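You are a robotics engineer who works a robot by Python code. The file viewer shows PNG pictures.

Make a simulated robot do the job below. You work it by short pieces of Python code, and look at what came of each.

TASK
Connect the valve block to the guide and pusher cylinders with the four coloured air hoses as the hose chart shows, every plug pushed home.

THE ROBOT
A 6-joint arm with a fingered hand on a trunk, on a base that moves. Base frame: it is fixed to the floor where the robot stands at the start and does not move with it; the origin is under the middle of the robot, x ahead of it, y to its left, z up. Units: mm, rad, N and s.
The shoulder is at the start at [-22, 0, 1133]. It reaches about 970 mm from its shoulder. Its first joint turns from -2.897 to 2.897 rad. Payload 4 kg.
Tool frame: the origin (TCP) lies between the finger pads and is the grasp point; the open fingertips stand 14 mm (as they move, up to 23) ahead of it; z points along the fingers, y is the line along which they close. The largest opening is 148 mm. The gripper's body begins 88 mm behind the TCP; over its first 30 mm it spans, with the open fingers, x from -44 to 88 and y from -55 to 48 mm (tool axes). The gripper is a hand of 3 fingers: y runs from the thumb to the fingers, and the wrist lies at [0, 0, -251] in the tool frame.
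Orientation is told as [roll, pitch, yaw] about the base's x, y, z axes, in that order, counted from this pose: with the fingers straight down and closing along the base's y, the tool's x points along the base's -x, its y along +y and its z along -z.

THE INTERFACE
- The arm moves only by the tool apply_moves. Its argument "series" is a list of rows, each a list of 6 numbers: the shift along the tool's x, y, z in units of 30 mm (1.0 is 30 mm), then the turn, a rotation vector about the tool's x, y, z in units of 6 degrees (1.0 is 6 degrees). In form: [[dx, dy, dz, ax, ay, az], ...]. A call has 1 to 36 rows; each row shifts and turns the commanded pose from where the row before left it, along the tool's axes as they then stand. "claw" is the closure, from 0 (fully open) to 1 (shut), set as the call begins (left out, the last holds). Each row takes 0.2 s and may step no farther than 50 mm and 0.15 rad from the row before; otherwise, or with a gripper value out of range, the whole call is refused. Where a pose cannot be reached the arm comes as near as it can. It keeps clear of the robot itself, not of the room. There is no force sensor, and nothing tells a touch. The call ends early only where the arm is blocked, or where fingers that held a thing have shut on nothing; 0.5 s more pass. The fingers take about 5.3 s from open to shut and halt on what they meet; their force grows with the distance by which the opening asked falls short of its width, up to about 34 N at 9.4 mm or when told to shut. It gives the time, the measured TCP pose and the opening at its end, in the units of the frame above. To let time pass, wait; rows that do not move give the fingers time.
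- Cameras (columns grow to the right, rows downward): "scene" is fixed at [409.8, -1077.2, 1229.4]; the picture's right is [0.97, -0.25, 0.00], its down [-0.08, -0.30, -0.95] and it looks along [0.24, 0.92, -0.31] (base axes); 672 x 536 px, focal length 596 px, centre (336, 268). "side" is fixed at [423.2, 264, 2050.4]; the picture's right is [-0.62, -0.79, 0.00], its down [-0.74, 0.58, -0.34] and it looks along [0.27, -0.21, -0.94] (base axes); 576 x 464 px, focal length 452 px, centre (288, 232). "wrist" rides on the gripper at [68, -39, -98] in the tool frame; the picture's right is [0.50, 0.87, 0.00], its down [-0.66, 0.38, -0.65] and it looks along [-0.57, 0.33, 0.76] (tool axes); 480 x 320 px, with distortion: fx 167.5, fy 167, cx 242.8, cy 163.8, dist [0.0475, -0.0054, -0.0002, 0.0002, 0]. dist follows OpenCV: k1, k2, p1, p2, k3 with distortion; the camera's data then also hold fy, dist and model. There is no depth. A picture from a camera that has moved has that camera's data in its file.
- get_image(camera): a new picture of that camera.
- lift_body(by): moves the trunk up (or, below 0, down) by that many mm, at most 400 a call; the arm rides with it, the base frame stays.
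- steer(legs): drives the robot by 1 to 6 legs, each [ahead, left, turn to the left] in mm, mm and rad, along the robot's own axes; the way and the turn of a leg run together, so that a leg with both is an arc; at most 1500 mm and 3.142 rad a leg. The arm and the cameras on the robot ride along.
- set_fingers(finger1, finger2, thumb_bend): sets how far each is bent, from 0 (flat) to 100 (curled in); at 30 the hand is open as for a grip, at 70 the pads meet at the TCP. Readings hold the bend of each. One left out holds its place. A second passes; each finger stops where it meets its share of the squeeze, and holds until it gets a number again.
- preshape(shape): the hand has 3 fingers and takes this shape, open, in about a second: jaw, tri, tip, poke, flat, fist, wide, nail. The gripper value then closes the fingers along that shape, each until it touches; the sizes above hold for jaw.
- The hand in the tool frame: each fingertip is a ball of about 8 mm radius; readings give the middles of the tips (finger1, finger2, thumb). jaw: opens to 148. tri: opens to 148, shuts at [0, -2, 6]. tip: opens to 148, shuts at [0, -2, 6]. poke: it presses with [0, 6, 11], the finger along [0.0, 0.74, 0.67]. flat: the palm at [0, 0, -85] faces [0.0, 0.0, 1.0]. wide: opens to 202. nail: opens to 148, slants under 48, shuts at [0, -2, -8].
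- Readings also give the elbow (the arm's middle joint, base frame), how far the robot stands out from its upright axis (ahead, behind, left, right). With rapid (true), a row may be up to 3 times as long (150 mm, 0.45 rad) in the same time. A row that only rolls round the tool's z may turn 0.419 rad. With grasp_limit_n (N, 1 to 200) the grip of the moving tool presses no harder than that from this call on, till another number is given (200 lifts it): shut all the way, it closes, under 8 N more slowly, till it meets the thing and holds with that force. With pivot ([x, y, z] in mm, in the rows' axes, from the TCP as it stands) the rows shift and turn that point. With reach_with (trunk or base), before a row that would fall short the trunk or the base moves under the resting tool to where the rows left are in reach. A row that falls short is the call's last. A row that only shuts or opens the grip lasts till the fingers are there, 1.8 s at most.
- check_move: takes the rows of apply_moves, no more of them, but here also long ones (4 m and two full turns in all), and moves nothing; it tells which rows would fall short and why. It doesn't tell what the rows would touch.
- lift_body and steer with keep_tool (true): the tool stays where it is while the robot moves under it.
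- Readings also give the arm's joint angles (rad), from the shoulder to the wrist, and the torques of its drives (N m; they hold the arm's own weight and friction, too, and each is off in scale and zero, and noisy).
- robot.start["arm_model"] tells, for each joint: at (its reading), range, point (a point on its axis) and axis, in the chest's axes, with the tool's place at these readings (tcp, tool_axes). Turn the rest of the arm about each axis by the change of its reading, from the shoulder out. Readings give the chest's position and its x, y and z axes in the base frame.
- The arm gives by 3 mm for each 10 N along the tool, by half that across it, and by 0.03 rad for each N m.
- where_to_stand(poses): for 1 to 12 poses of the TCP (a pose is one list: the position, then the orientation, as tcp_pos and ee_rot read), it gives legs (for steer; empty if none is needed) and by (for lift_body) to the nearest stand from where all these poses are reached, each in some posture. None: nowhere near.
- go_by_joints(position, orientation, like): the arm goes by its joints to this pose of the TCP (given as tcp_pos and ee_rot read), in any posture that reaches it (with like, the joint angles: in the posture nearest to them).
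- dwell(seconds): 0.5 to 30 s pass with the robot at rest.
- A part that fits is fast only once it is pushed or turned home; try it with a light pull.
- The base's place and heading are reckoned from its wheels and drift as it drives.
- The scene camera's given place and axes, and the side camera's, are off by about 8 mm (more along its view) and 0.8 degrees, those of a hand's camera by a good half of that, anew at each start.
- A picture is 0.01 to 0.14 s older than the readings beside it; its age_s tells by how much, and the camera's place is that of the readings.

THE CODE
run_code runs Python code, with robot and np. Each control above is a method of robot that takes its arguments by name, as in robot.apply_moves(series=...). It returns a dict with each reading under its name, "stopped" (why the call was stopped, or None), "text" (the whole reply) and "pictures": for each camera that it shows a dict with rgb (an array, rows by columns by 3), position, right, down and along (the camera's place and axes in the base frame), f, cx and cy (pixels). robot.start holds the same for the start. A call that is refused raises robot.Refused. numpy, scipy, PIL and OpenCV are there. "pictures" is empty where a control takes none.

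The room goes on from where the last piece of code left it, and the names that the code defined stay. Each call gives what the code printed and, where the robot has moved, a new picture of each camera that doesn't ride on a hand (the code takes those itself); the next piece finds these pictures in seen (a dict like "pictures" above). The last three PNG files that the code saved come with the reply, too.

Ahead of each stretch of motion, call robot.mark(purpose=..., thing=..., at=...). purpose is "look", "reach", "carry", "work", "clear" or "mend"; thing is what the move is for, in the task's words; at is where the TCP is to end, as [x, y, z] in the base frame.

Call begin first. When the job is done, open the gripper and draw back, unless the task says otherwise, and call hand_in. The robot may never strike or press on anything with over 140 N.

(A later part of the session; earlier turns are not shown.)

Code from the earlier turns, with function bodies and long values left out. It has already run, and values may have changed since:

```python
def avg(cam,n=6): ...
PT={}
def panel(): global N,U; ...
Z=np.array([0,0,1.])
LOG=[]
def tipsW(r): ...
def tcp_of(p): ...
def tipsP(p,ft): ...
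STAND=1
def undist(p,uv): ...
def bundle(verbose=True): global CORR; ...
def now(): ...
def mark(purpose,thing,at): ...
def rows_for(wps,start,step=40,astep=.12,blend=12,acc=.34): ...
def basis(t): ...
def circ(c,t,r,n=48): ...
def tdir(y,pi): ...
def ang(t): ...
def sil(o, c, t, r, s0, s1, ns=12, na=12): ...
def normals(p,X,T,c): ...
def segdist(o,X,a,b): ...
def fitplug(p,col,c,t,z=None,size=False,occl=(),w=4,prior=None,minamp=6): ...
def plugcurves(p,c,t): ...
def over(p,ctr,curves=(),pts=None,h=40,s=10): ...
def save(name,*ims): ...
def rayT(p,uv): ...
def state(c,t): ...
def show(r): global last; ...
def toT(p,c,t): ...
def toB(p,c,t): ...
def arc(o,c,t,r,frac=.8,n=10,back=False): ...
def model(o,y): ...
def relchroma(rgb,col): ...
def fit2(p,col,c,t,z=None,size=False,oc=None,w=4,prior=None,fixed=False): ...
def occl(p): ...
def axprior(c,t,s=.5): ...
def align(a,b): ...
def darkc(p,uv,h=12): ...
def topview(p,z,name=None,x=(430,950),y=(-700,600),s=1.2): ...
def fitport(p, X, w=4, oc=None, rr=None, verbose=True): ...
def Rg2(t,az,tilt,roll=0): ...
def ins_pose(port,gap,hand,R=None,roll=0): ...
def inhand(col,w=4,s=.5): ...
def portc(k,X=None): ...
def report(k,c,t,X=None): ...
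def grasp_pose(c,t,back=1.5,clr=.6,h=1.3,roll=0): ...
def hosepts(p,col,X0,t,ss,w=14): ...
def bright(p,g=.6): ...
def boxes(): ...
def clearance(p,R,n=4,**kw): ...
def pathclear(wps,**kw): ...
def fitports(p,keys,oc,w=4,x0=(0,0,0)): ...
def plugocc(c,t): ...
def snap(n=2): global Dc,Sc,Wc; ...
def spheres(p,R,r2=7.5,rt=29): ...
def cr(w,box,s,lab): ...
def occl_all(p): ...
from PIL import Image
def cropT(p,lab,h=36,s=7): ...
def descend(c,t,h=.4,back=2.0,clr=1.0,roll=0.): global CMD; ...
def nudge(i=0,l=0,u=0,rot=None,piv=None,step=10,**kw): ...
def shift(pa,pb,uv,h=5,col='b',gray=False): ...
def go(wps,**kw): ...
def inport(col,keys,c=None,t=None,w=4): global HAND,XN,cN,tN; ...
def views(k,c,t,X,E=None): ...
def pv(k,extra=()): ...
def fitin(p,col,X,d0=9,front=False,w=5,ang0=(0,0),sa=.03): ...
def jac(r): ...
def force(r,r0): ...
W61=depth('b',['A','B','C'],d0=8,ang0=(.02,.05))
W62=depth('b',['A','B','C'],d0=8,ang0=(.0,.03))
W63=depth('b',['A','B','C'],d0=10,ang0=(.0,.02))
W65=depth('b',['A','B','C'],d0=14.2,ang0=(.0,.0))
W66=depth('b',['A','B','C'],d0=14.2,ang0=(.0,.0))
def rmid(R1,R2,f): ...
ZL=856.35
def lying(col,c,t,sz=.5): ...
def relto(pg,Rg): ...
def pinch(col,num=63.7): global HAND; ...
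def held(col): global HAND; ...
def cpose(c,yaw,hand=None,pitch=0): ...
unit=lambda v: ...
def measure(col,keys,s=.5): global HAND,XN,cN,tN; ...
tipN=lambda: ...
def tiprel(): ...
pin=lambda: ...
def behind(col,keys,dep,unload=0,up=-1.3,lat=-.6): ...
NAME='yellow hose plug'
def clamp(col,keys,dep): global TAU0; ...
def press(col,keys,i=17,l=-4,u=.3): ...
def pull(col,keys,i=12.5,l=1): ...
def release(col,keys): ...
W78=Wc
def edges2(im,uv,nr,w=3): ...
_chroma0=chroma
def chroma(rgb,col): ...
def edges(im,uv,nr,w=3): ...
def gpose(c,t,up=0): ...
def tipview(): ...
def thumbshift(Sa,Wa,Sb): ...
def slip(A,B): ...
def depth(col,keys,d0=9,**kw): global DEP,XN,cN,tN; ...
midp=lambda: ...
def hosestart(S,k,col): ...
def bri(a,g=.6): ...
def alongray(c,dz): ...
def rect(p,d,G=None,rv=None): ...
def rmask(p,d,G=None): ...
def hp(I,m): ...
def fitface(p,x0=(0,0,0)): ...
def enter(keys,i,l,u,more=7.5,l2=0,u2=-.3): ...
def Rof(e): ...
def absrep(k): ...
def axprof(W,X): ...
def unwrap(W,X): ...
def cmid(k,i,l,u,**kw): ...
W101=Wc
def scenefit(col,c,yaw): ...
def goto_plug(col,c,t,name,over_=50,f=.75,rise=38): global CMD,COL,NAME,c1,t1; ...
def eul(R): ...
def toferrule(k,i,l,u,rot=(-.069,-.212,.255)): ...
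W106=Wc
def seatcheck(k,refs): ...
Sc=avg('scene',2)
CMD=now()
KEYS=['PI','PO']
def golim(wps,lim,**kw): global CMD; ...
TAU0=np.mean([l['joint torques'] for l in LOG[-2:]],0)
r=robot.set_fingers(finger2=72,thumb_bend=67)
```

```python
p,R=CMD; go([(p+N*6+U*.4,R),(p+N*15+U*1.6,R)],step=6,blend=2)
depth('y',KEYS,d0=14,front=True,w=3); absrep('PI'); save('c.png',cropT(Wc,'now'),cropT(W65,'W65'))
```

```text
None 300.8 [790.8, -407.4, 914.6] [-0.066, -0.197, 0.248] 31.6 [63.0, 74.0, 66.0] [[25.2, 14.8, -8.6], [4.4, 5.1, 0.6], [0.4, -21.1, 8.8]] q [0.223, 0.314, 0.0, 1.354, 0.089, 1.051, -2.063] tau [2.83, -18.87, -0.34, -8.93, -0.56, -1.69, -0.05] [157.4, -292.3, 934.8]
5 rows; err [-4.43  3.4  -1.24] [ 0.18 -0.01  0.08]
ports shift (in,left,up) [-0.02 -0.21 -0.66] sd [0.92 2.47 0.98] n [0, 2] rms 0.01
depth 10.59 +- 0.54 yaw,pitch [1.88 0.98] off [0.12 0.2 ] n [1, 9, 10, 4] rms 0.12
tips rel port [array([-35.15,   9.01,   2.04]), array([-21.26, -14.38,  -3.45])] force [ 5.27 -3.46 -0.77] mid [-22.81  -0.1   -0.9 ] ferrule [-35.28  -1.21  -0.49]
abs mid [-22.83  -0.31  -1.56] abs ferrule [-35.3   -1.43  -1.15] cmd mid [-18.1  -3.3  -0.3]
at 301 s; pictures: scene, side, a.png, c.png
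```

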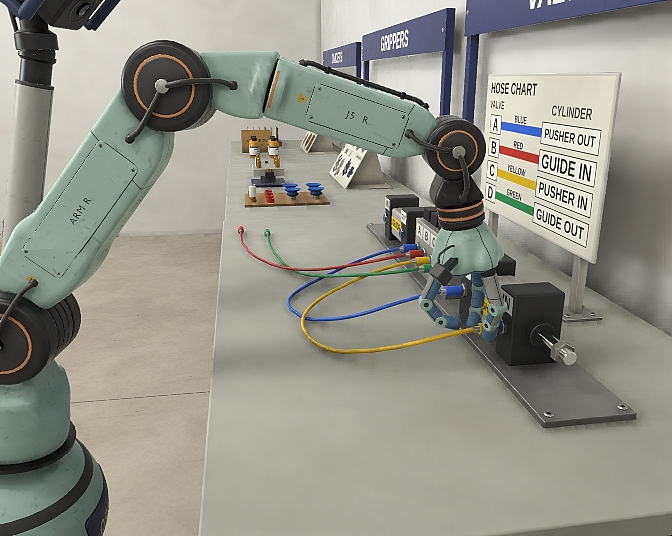

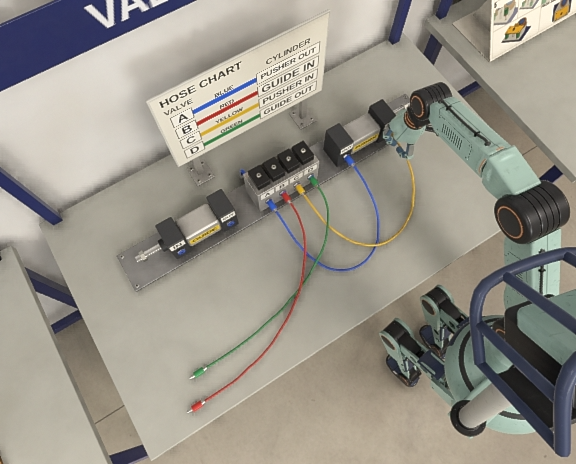

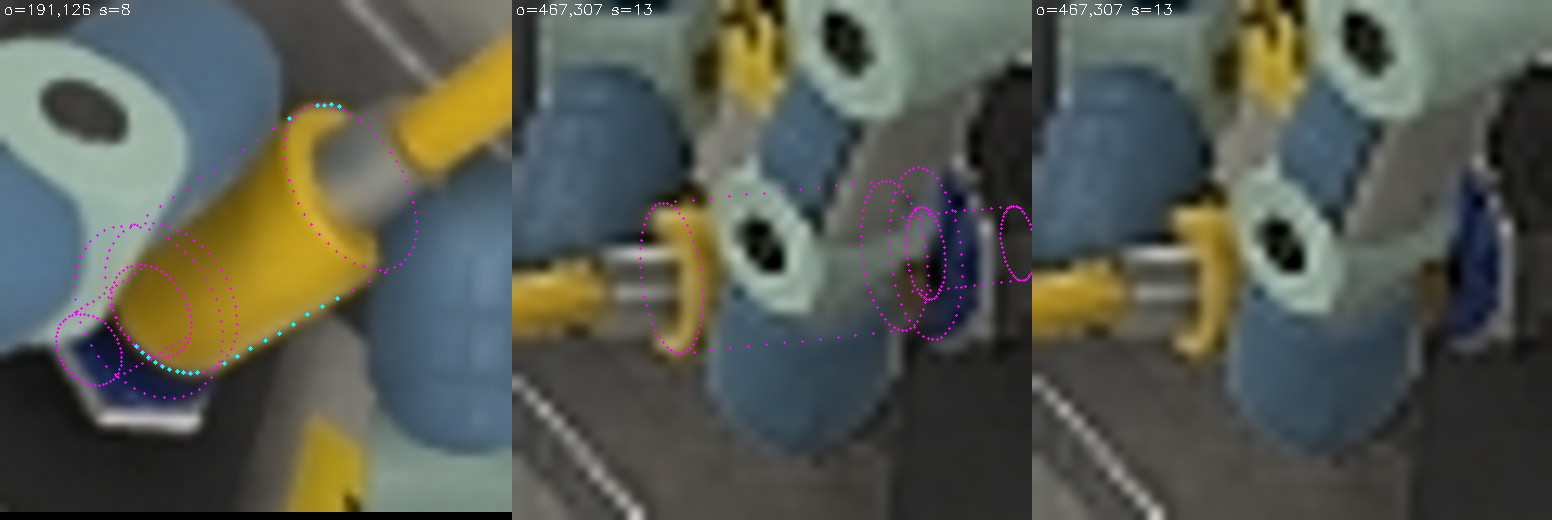

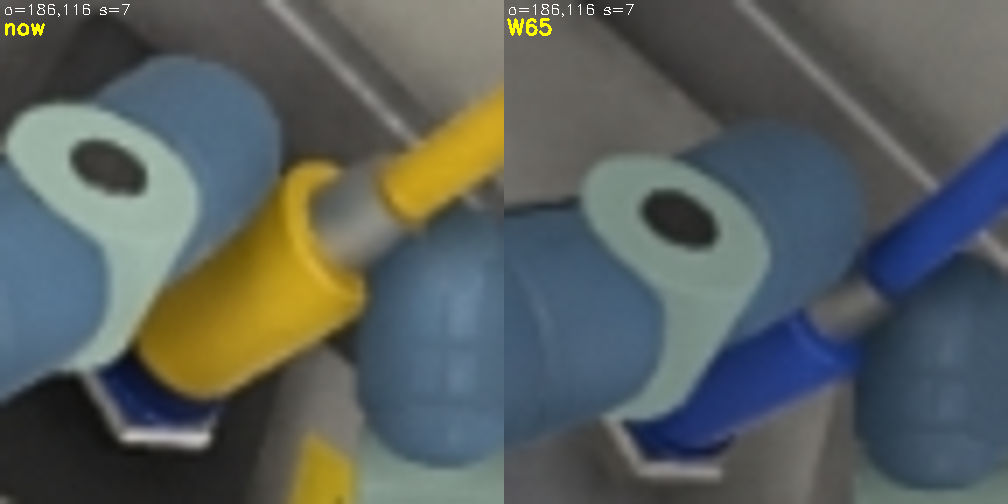

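```python
mark('mend',NAME+', grip anew on the ferrule',now()[0]-N*10)
show(robot.set_fingers(finger2=66.8,thumb_bend=60))
toferrule('PI',-31,1.0,.3)
depth('y',KEYS,d0=11,front=True,w=4); absrep('PI'); print(hosestart(Sc,'PI','y')); save('c.png',cropT(Wc,'now'),cropT(W106,'W106'),cropT(W61,'W61'))
```

```text
None 302.1 [791.5, -409.7, 915.2] [-0.07, -0.198, 0.25] 35.4 [63.0, 66.0, 60.0] [[25.2, 14.8, -8.6], [-13.3, 8.2, 5.9], [-0.2, -26.4, 5.6]] q [0.225, 0.316, 0.0, 1.353, 0.089, 1.045, -2.065] tau [1.35, -19.5, -0.09, -7.93, -0.01, -0.27, 0.02] [157.9, -292.8, 934.9]
None 303.1 [781.4, -406.3, 914.3] [-0.074, -0.208, 0.249] 35.8 [63.0, 66.0, 60.0] [[25.2, 14.8, -8.6], [-12.9, 8.0, 5.8], [-0.2, -26.4, 5.6]] q [0.222, 0.276, 0.0, 1.415, 0.089, 1.012, -2.063] tau [0.79, -18.59, -0.18, -8.03, -0.04, -0.15, 0.04] [157.8, -292.7, 934.9]
3 rows; err [-0.76  0.57 -1.09] [-0.33 -0.03 -0.21]
ports shift (in,left,up) [0. 0. 0.] sd [1.   2.8  1.45] n [0, 1] rms 0.5
depth 10.56 +- 0.51 yaw,pitch [0.56 1.13] off [0.46 0.51] n [5, 12, 13, 8] rms 0.12
tips rel port [array([-28.09,  19.03,   0.25]), array([-28.68, -17.63,   0.41])] force [-0.39 -0.05  0.64] mid [-31.83   1.44  -0.75] ferrule [-35.33   0.06  -0.29]
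abs mid [-31.83   1.44  -0.75] abs ferrule [-35.33   0.06  -0.29] cmd mid [-31.    1.    0.3]
(np.float64(-37.0), np.float64(-28.4))
at 303 s; pictures: scene, side, a.png, c.png
```

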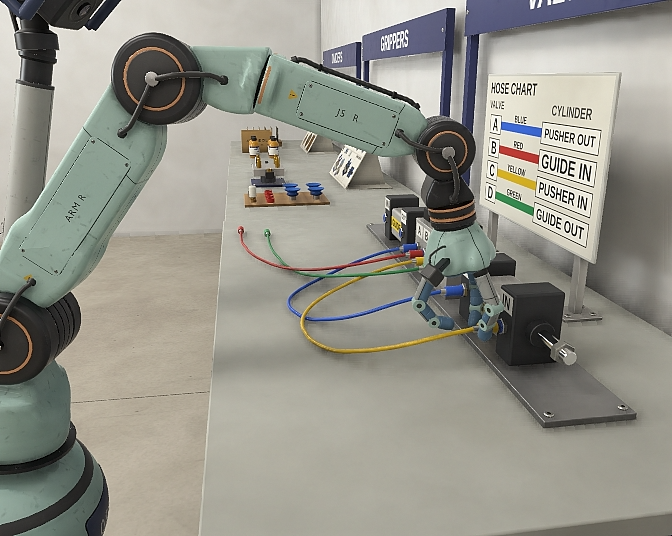

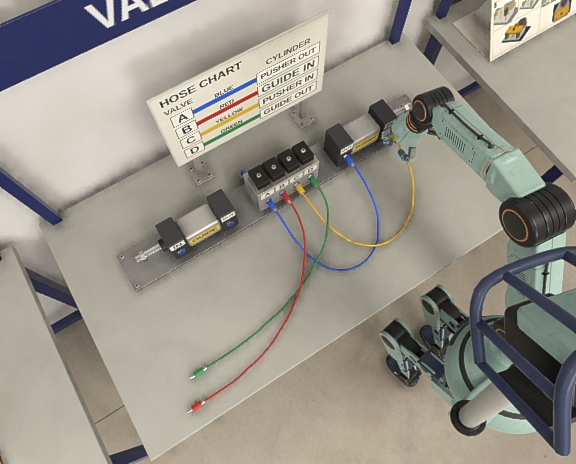

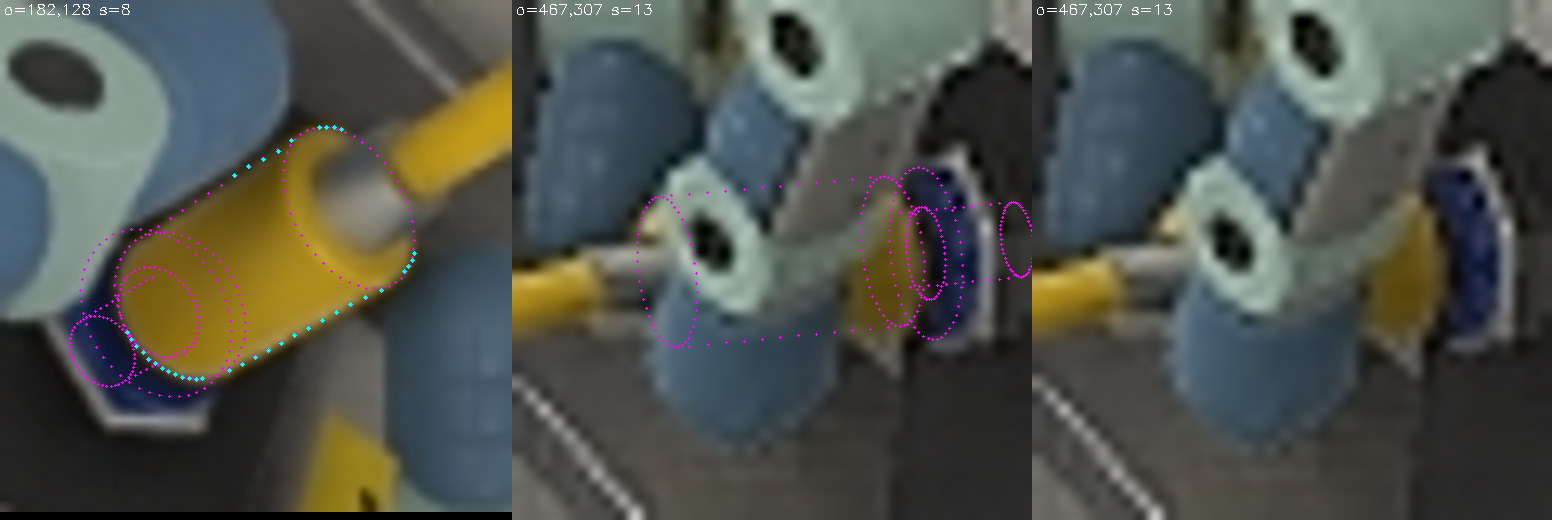

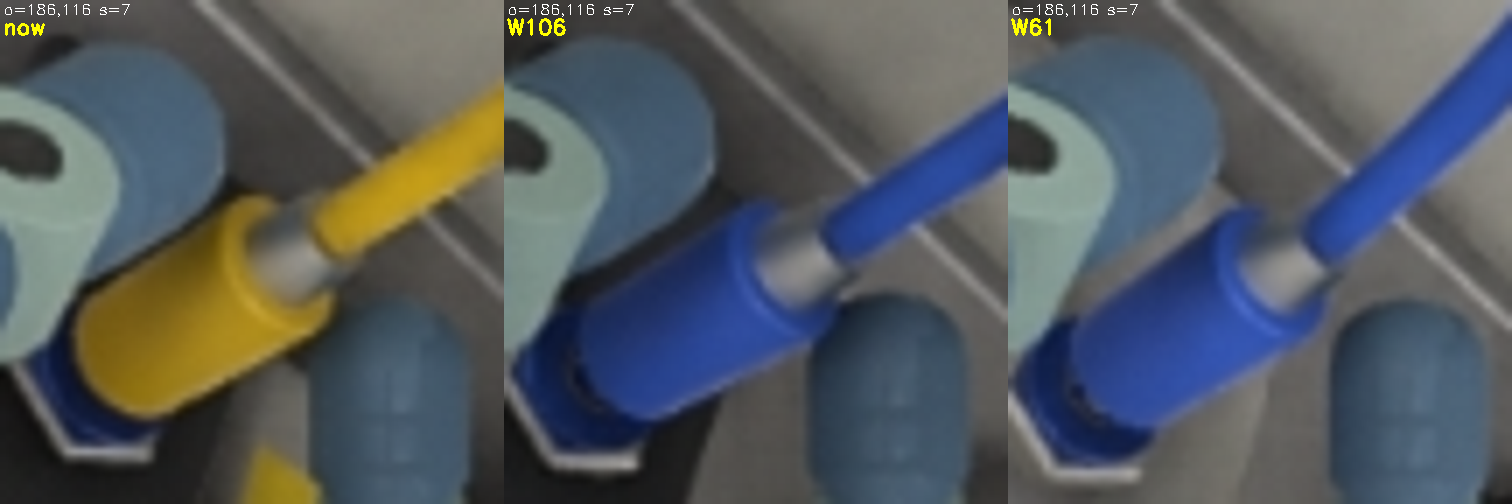

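```python
print(clamp('y',KEYS,11)); absrep('PI'); save('c.png',cropT(Wc,'now'),cropT(W62,'W62'))
```

```text
None 304.4 [780.5, -406.4, 915.4] [-0.074, -0.207, 0.248] 25.8 [63.0, 70.0, 67.0] [[25.2, 14.8, -8.6], [-5.9, 5.5, 5.3], [0.3, -14.4, 6.8]] q [0.223, 0.276, 0.0, 1.415, 0.087, 1.014, -2.061] tau [-0.62, -18.48, -0.15, -8.51, 0.79, -0.64, -0.01] [157.5, -293.0, 934.8]
force [ 2.57  3.29 -0.76] d 20.89736825535694
ports shift (in,left,up) [ 0.11 -0.71 -0.54] sd [0.93 2.32 1.22] n [0, 2] rms 0.06
depth 11.78 +- 1.26 yaw,pitch [-0.51 -0.37] off [0.78 0.29] n [0, 12, 1, 0] rms 0.16
tips rel port [array([-33.25,  12.47,   0.1 ]), array([-32.26,  -8.37,  -1.16])] force [ 2.57  3.29 -0.76] mid [-31.3   -0.44  -0.15] ferrule [-34.12   1.14   0.55]
True
abs mid [-31.19  -1.15  -0.69] abs ferrule [-34.01   0.43   0.01] cmd mid [-31.    1.    0.3]
at 304 s; pictures: scene, side, a.png, c.png
```

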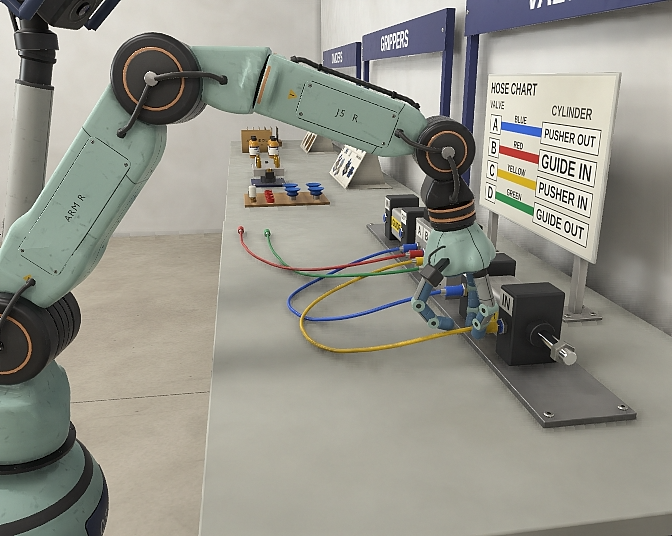

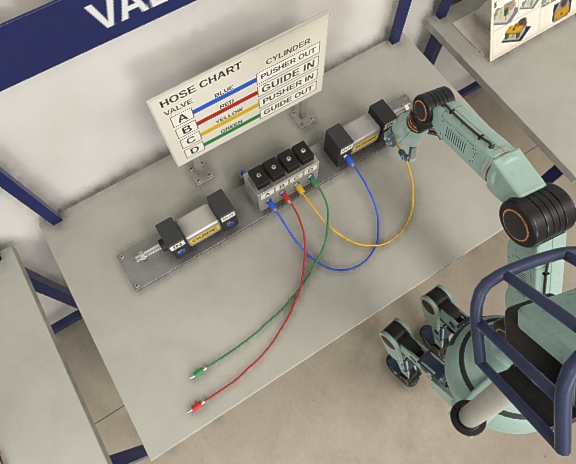

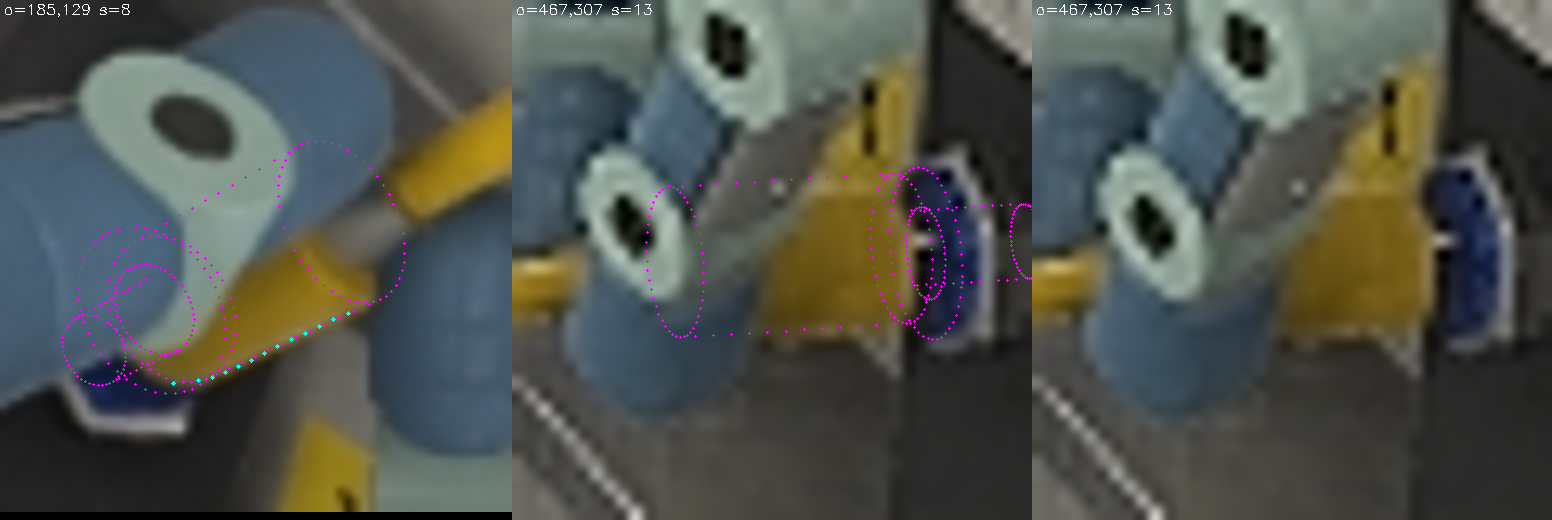

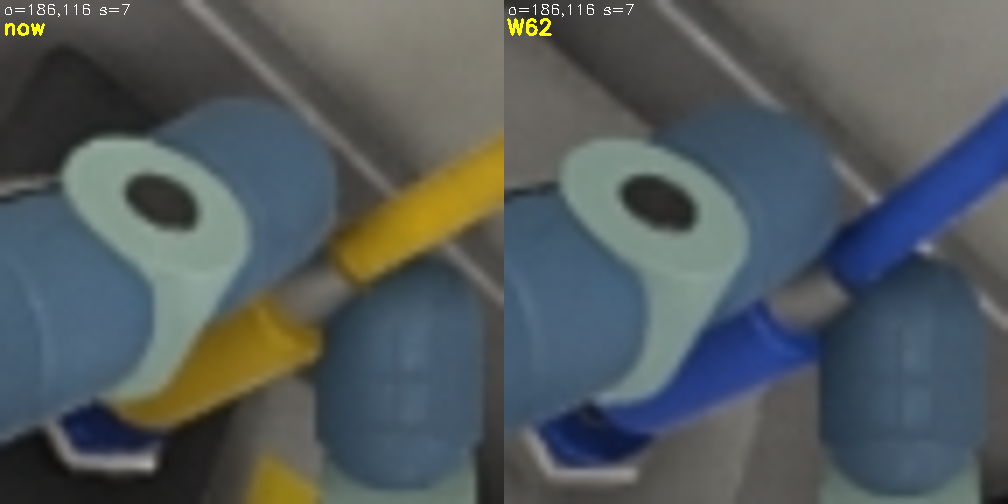

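```python
mark('work','push the '+NAME+' home',now()[0]+N*5)
p,R=CMD; go([(p+N*6-U*1.8,R),(p+N*13.2-U*3.0,R)],step=6,blend=2)
depth('y',KEYS,d0=14,front=True,w=3); absrep('PI'); save('b.png',cropT(Wc,'now'),cropT(W65,'W65'))
```

```text
None 305.8 [786.2, -411.7, 916.7] [-0.063, -0.204, 0.245] 24.5 [63.0, 70.0, 67.0] [[25.2, 14.8, -8.6], [-5.3, 8.4, 4.4], [-0.4, -12.8, 6.3]] q [0.232, 0.305, 0.0, 1.37, 0.099, 1.04, -2.072] tau [-1.73, -20.0, -0.21, -14.49, 1.31, -4.51, -0.2] [156.0, -293.7, 935.2]
5 rows; err [-8.04 -1.5  -1.67] [ 0.2   0.4  -0.43]
ports shift (in,left,up) [-0.03 -0.1  -0.51] sd [0.99 2.95 1.  ] n [0, 1] rms 0.02
depth 14.49 +- 0.61 yaw,pitch [0.49 0.25] off [0.02 0.02] n [0, 11, 4, 0] rms 0.1
tips rel port [array([-29.33,  11.25,   0.01]), array([-26.66, -10.37,  -1.47])] force [18.16  3.18  1.68] mid [-25.71  -4.2   -0.93] ferrule [-31.41  -0.31  -0.16]
abs mid [-25.74  -4.3   -1.44] abs ferrule [-31.44  -0.41  -0.67] cmd mid [-17.8  -2.    0.3]
at 306 s; pictures: scene, side, a.png, b.png
```

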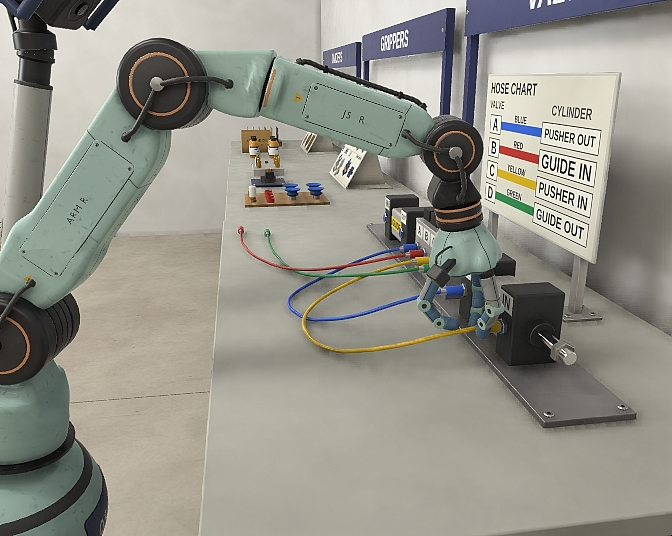

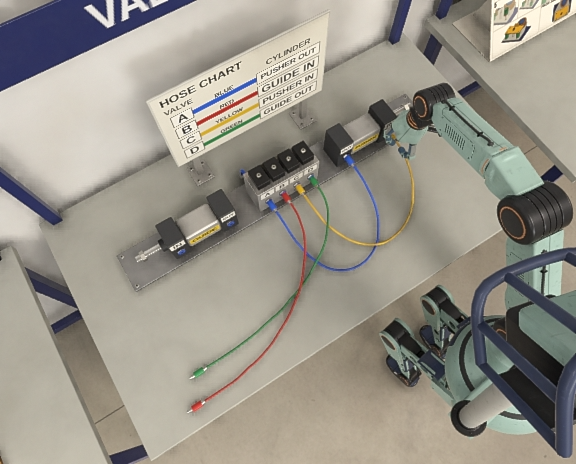

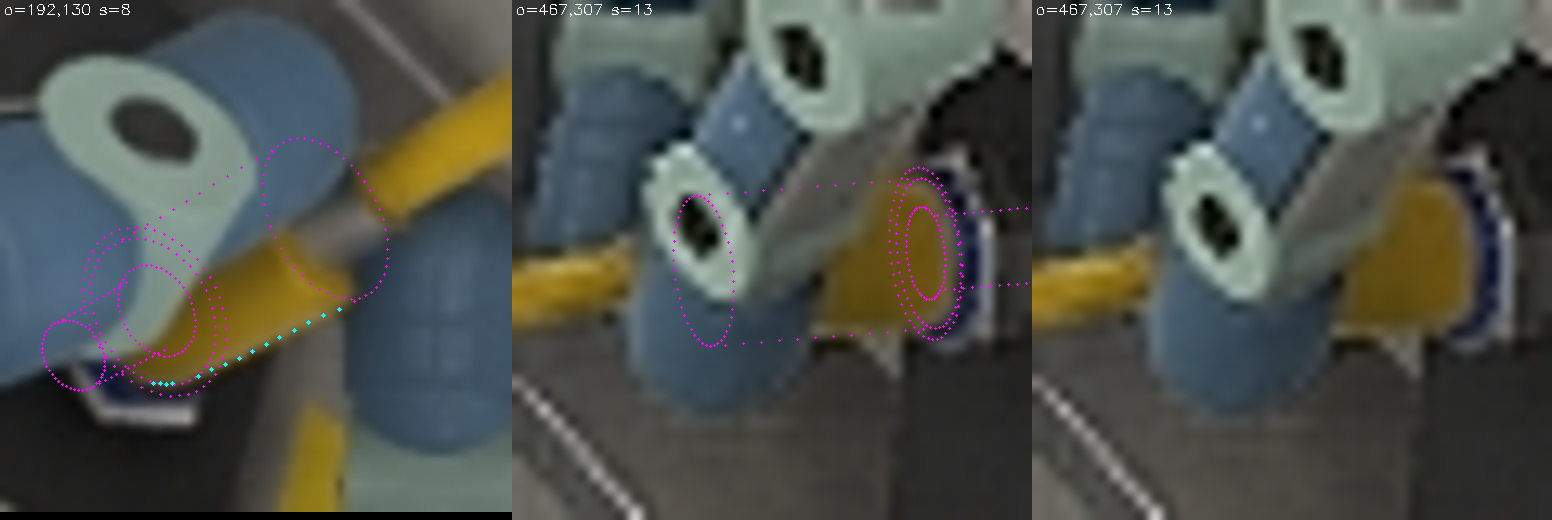

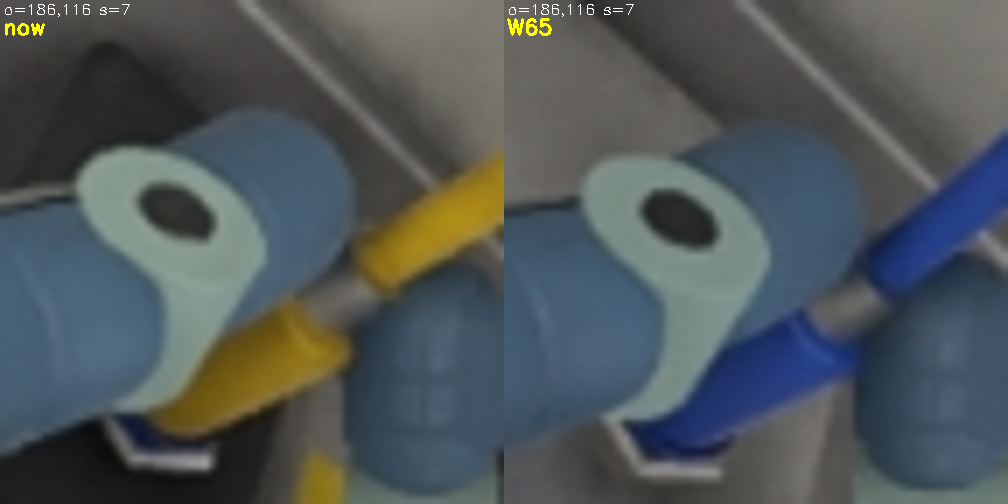

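```python
def finish(k,col,refs,i=13.3,l=.8):
    mark('work','light pull on the '+NAME,now()[0]-N*5)
    nudge(-i,l,0,step=14); f=force(last,TAU0); print('pull',f); snap(); save('c.png',cropT(Wc,'now'),cropT(W66,'W66'))
    if f[0]<-1.8:
        mark('clear',NAME,now()[0]+Z*25)
        show(robot.set_fingers(finger2=67.5,thumb_bend=57)); depth(col,KEYS,d0=14,front=col!='b',w=3); print(hosestart(Sc,k,col)); seatcheck(k,refs)
finish('PI','y',[(W78,'C'),(W101,'B')]); W112=Wc
```

```text
None 306.9 [781.2, -407.4, 916.5] [-0.069, -0.215, 0.254] 26.5 [63.0, 70.0, 68.0] [[25.2, 14.8, -8.6], [-7.7, 4.1, 6.6], [-1.2, -14.9, 7.2]] q [0.23, 0.272, 0.0, 1.421, 0.103, 1.007, -2.08] tau [0.89, -18.58, -0.19, -6.31, 0.04, 0.84, -0.04] [158.7, -294.0, 934.7]
3 rows; err [-0.87  1.49  0.46] [ 0.17 -0.39 -0.06]
pull [-4.04  0.92 -0.8 ]
None 308.0 [779.2, -406.1, 915.5] [-0.067, -0.213, 0.253] 41.8 [63.0, 66.0, 55.0] [[25.2, 14.8, -8.6], [-12.6, 8.5, 5.6], [-0.4, -34.6, 5.6]] q [0.23, 0.271, 0.0, 1.422, 0.103, 1.009, -2.08] tau [1.15, -18.44, -0.18, -7.81, -0.01, -0.24, 0.01] [158.2, -294.0, 934.7]
ports shift (in,left,up) [-0.06 -0.21 -1.14] sd [0.99 2.97 1.  ] n [0, 1] rms 0.04
depth 15.84 +- 0.42 yaw,pitch [0.3  1.11] off [-0.02  0.04] n [12, 12, 24, 8] rms 0.14
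tips rel port [array([-30.36,  16.29,   1.67]), array([-27.51, -28.41,   2.06])] force [ 0.36 -0.01 -0.82] mid [-33.57  -1.67   0.43] ferrule [-30.05  -0.22  -0.7 ]
(np.float64(-33.0), np.float64(-31.4))
C 40.3 peaks [-26.4 -21.5  -1.6   5.4]
B 42.7 peaks [-25.1   6.1]
PI 41.7 peaks [-25.5  -1.1   5.8]
at 308 s; pictures: scene, side, c.png, a.png, b.png
```

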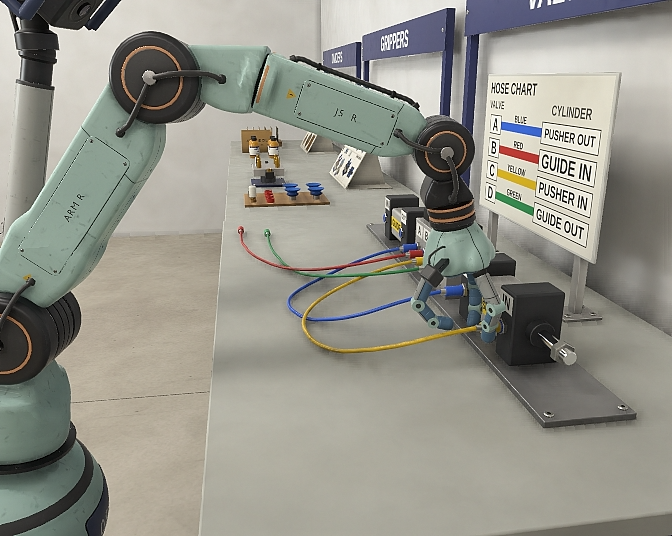

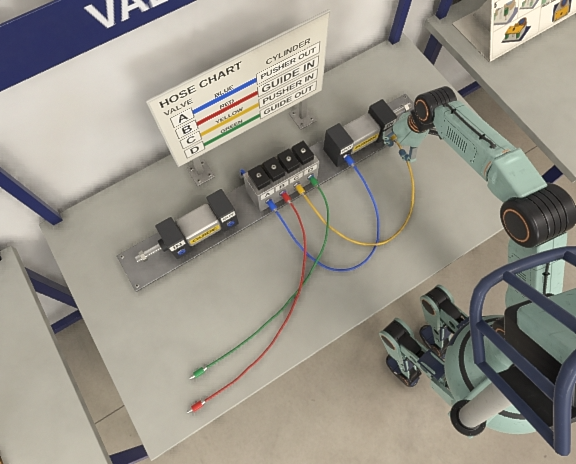

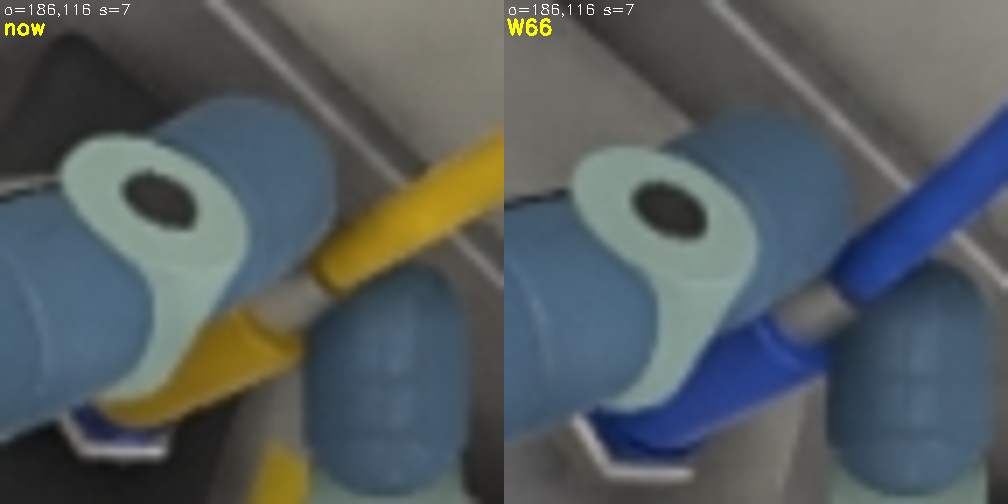

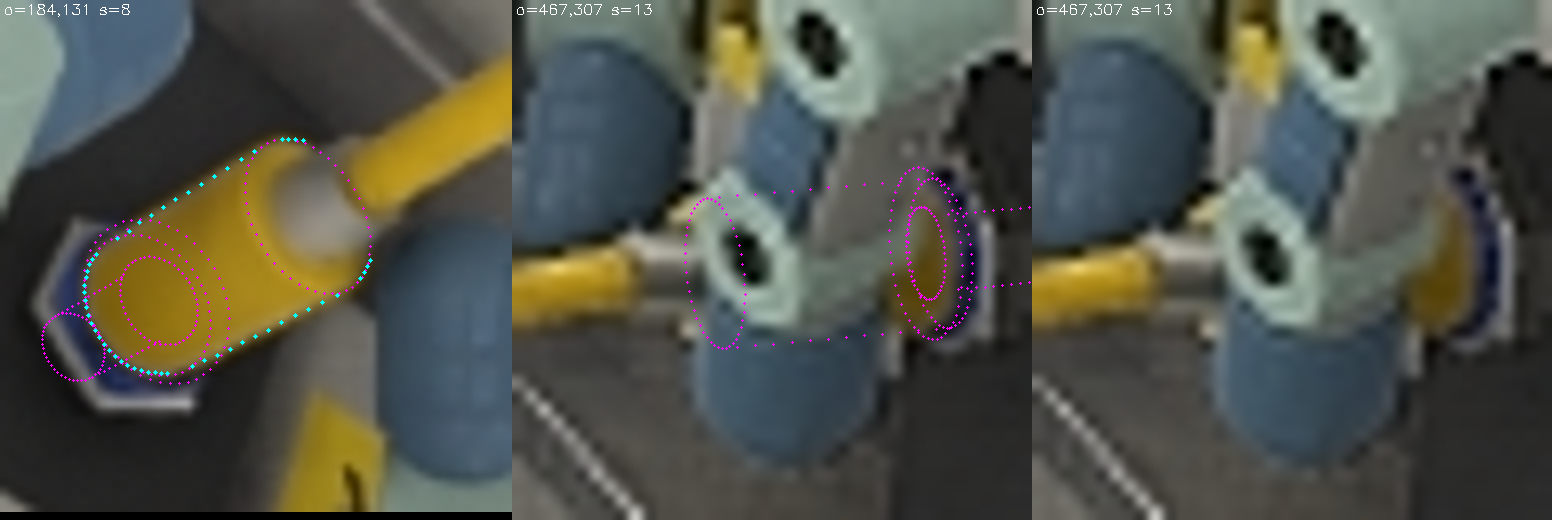

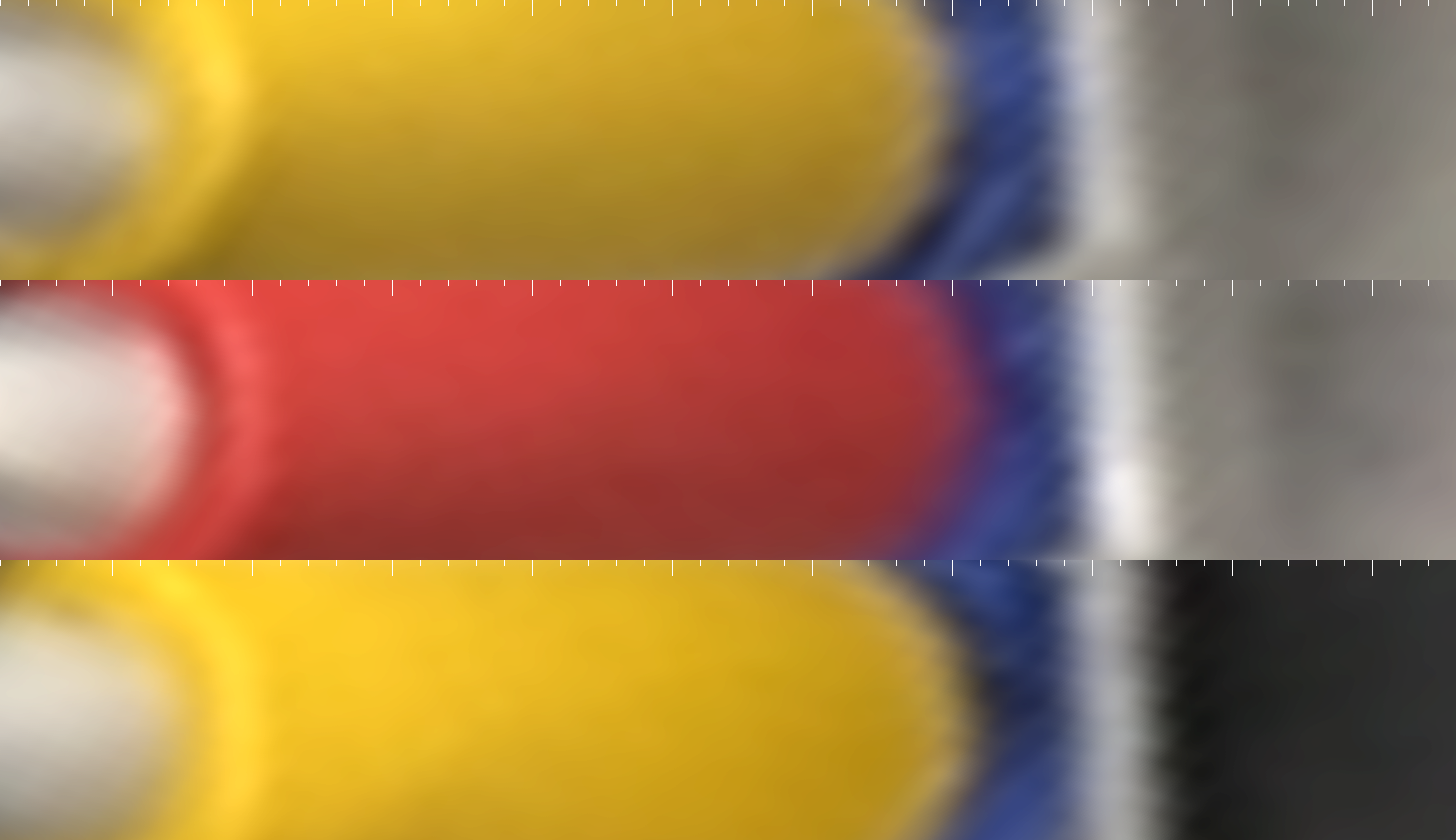

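```python
Dc=avg('side',6); Sc=avg('scene',4)
a=topview(Dc,ZL,None,x=(500,680),y=(300,520),s=6); Image.fromarray(a).save('a.png'); topview(Dc,ZL,'b.png',x=(300,950),y=(-700,600),s=1.2)
for col,c in(('g',[611,401]),('r',[548,448])):
    im=_chroma0(a,col); ys,xs=np.mgrid[:im.shape[0],:im.shape[1]]; X=680-ys/6; Y=520-xs/6
    m=(np.hypot(X-c[0],Y-c[1])<17); w=np.clip(im-np.median(im)-.4*(im[m].max()-np.median(im)),0,None); cc=np.array([(w*m*X).sum(),(w*m*Y).sum()])/(w*m).sum()
    w=np.clip(im-np.median(im)-8,0,None); m=(abs(Y-cc[1]+35)<10)&(abs(X-cc[0])<18); hh=np.array([(w*m*X).sum(),(w*m*Y).sum()])/(w*m).sum()
    print(col,cc,np.degrees(np.arctan2(*(cc-hh)[::-1])))
print({k:v for k,v in last.items() if k not in('pictures','text')}); print(STAND)
import re
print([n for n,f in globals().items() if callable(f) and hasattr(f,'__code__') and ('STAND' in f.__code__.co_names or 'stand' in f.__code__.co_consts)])
```

```text
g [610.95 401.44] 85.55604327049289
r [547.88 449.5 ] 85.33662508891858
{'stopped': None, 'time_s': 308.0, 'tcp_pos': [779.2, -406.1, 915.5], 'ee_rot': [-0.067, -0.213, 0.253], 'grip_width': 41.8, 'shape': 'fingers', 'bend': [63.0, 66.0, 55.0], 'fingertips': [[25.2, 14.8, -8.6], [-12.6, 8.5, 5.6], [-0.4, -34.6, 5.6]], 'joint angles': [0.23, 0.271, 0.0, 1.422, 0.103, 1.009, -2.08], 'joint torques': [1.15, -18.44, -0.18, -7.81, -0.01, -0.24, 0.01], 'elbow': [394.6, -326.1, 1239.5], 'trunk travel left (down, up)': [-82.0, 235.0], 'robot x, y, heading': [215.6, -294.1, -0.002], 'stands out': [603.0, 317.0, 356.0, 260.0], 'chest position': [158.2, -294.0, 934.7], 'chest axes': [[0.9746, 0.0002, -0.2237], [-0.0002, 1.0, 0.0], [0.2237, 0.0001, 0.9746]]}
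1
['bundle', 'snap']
at 308 s; pictures: a.png, b.png
```

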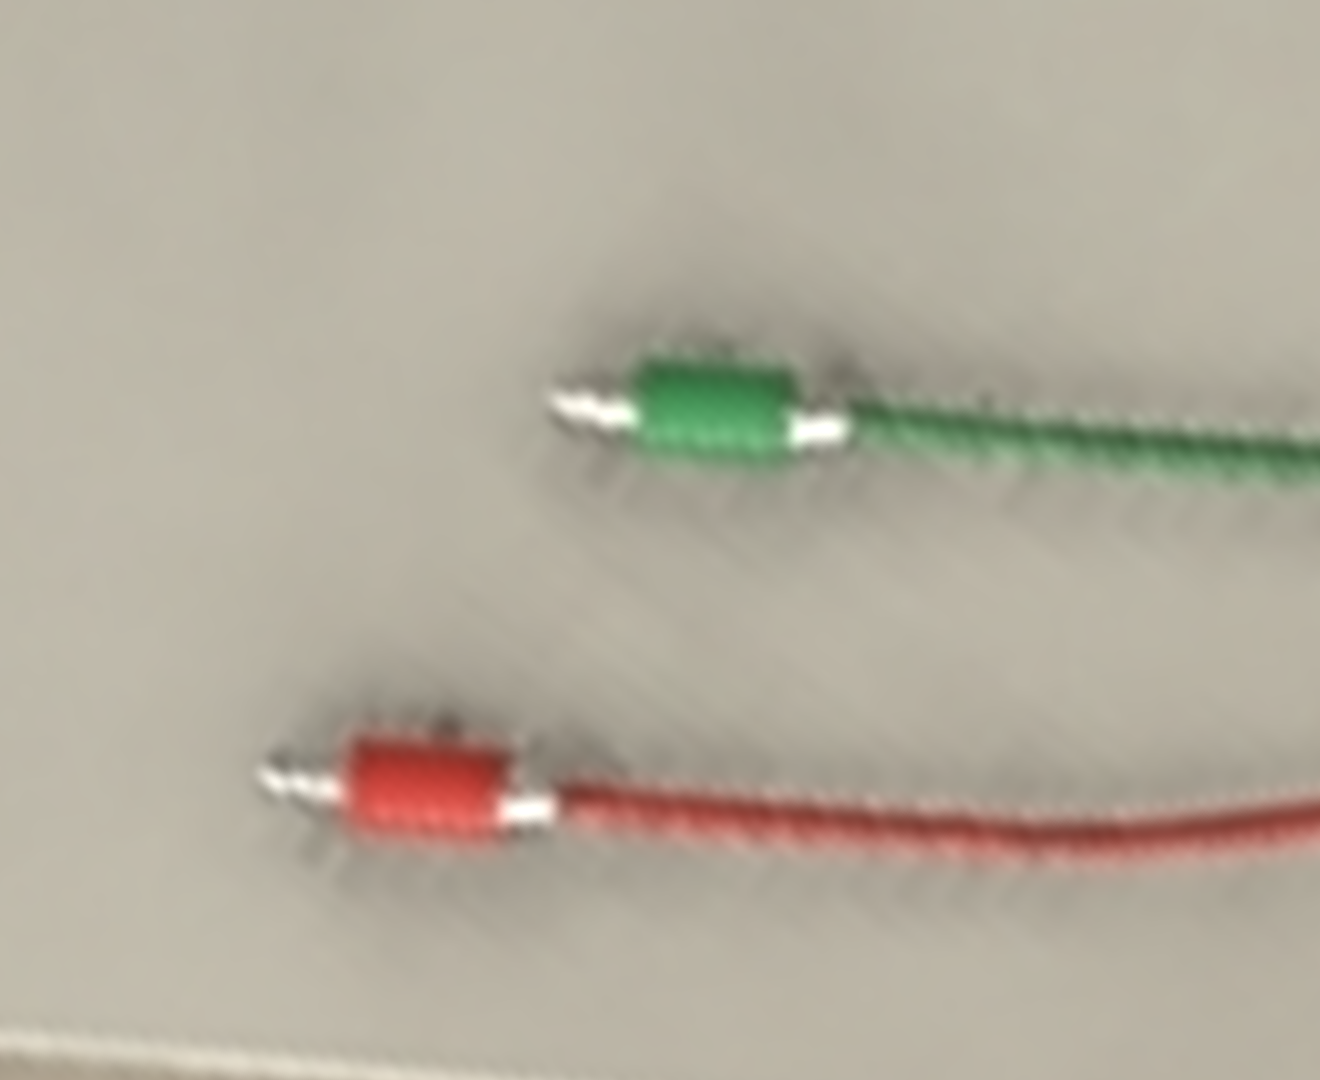

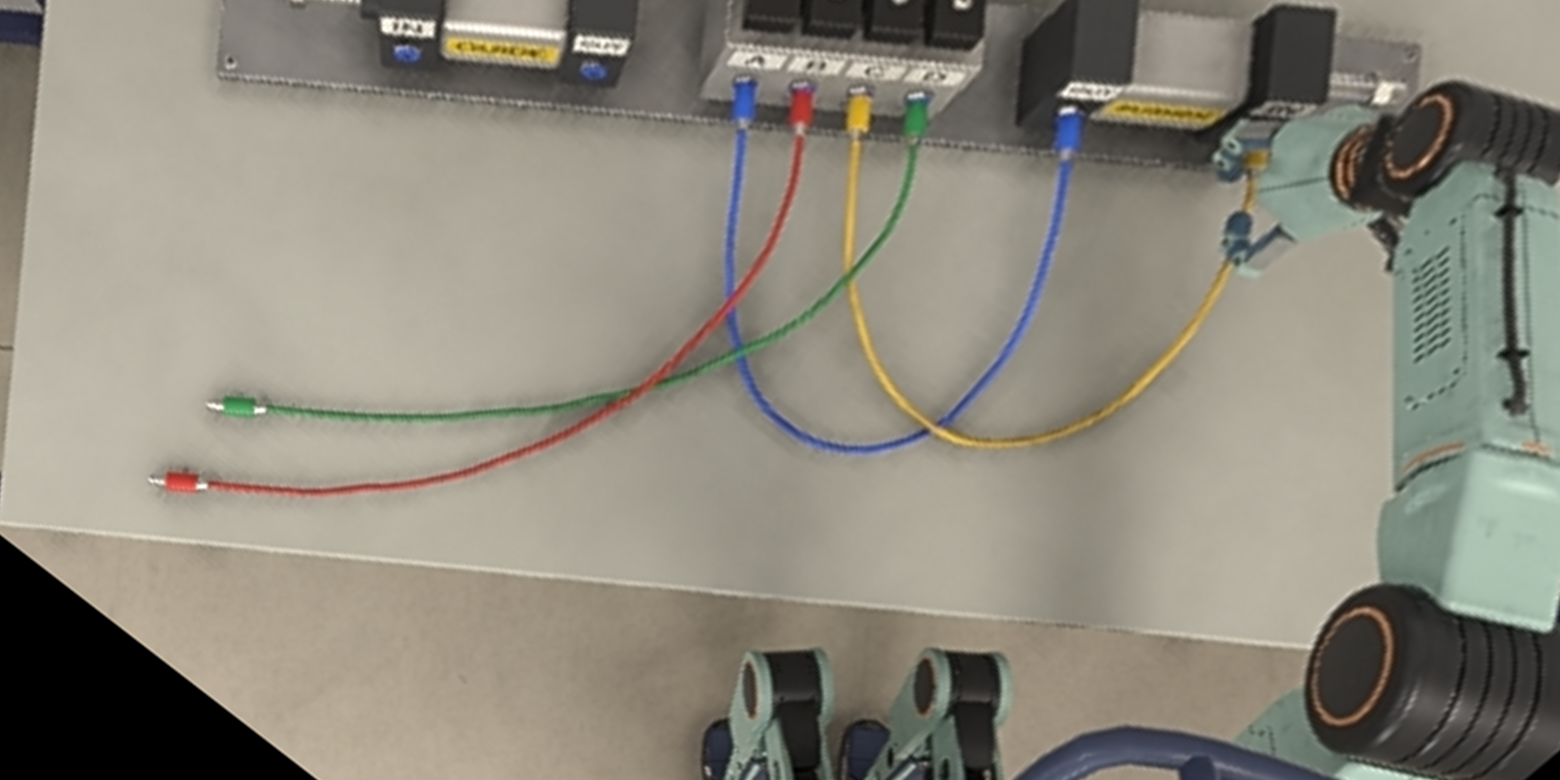

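```python
cg,tg=np.array([611.3,401,ZL]),tdir(np.radians(85),0); cr,tr=np.array([548.3,449,ZL]),tdir(np.radians(85),0)
SH=np.array([28,320,0.]); CMD=now(); p,R=CMD; ph,Rh=gpose(cg,tg,24); ph=ph-SH
wps=[(p+Z*40-N*6+U*3,R),(ph*.75+p*.25+Z*55,rmid(R,Rh,.8)),(ph,Rh)]
print(pathclear(wps,rt=33,r2=14)); rows=rows_for(wps,CMD,step=45,astep=.14,blend=10); print(len(rows),robot.check_move(series=rows)['text'])
Hs=(np.array([-4,-10,9.]),unit(np.array([-.94,-.27,.19])))
sh=lambda P:(P[0]-SH,P[1])
w2=wps+[sh(gpose(cg,tg)),sh(ins_pose(PT['GO'],-20,Hs)),sh(gpose(cr,tdir(np.radians(95),0))),sh(gpose(cr+[0,-70,0],tdir(np.radians(90),0))),sh(ins_pose(PT['GI'],-20,Hs))]
rows=rows_for(w2,CMD,step=120,astep=.3,blend=0); print(len(rows),robot.check_move(series=rows)['text'])
print([j['range'] for j in robot.start['arm_model']['joints']] if 'joints' in robot.start['arm_model'] else robot.start['arm_model'])
```

```text
(19.5, 'F2dip', 'PI')
15 every row is in reach
fingertips at the last pose, as now bent (base frame): [[562.0, 45.0, 891.0], [561.0, 85.0, 886.0], [606.0, 81.0, 886.0]]
25 every row is in reach
fingertips at the last pose, as now bent (base frame): [[814.0, -39.0, 923.0], [853.0, -38.0, 916.0], [849.0, -83.0, 916.0]]
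{'at': [-0.05271, -0.16773, 0.0, 1.82806, -0.00681, 1.35612, -1.51704], 'range': [[-2.86234, 2.86234], [-1.46608, 2.05949], [0.0, 0.0], [0.03491, 2.56563], [-2.86234, 2.86234], [-2.00713, 2.00713], [-3.00197, 3.00197]], 'point': [[30.0, 0.0, -167.5], [30.0, 0.0, 0.0], [11.3, -1.0, 110.7], [5.1, -1.3, 375.5], [118.4, 4.7, 403.5], [352.2, 17.0, 382.4], [360.9, 17.0, 313.0]], 'axis': [[0.0, 0.0, -1.0], [-0.0527, 0.9986, 0.0], [0.0, 0.0, 0.0], [-0.0527, 0.9986, 0.0], [0.9946, 0.0525, -0.0895], [-0.0533, 0.9986, -0.0067], [0.1248, 0.0, -0.9922]], 'slides': [False, False, False, False, False, False, False], 'tcp': [383.5, 17.0, 133.7], 'tool_axes': [[-0.9922, 0.0, -0.1248], [0.0, 1.0, 0.0], [0.1248, 0.0, -0.9922]]}
at 308 s; pictures: scene, side
```

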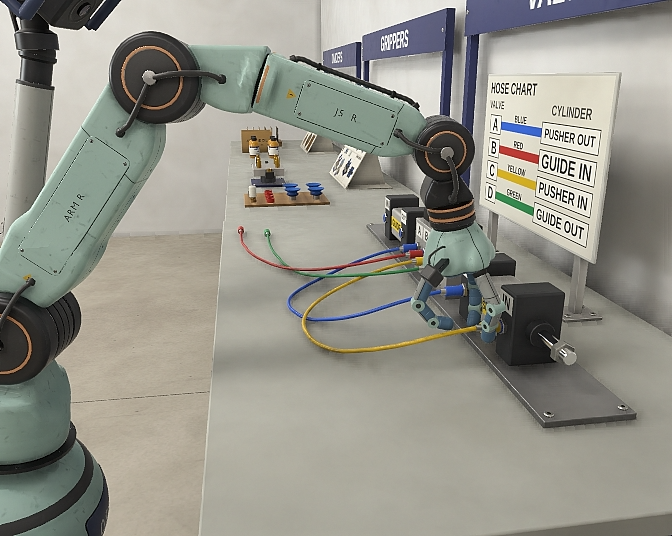

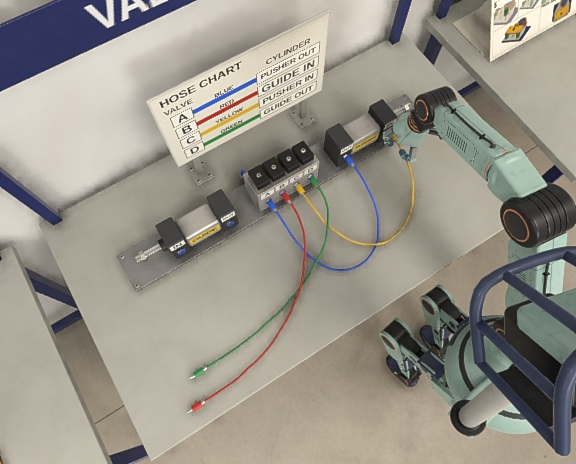

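```python
CMD=now(); p,R=CMD; ph,Rh=gpose(cg,tg,42); ph=ph-SH
wps=[(p+Z*40-N*6+U*3,R),(ph*.75+p*.25+Z*40,rmid(R,Rh,.8)),(ph,Rh)]
COL='g'; NAME='green hose plug'; mark('reach',NAME,gpose(cg,tg)[0])
go(wps,step=45,astep=.14,blend=10)
show(robot.steer(legs=[[float(SH[0]),float(SH[1]),0.0]])); STAND=2; print(last['robot x, y, heading'])
EXTRA=[]; snap(); Image.fromarray(Wc['rgb']).resize((1440,960),Image.BICUBIC).save('c.png'); save('a.png',over(Wc,cg,plugcurves(Wc,cg,tg),h=36,s=8))
```

```text
None 311.5 [573.6, 72.4, 907.3] [-0.063, -0.275, 1.751] 40.9 [63.0, 67.0, 56.0] [[25.2, 14.8, -8.6], [-11.8, 7.0, 5.3], [0.3, -33.4, 6.4]] q [-0.742, 0.159, 0.0, 1.703, 0.065, 0.916, -2.635] tau [-1.68, -14.73, -0.24, -7.69, 0.15, -0.18, 0.03] [158.5, -293.5, 936.8]
15 rows; err [ 1.37 -0.24  1.32] [-0.04 -0.2   0.07]
None 314.8 [591.4, 397.2, 908.6] [-0.061, -0.273, 1.768] 40.9 [63.0, 67.0, 56.0] [[25.2, 14.8, -8.6], [-11.8, 7.0, 5.3], [0.3, -33.4, 6.4]] q [-0.742, 0.161, 0.0, 1.703, 0.065, 0.918, -2.635] tau [-1.26, -15.26, -0.21, -7.49, 0.16, -0.25, -0.01] [183.5, 27.2, 935.7]
[240.7, 27.5, 0.014]
at 315 s; pictures: scene, side, c.png, a.png
```

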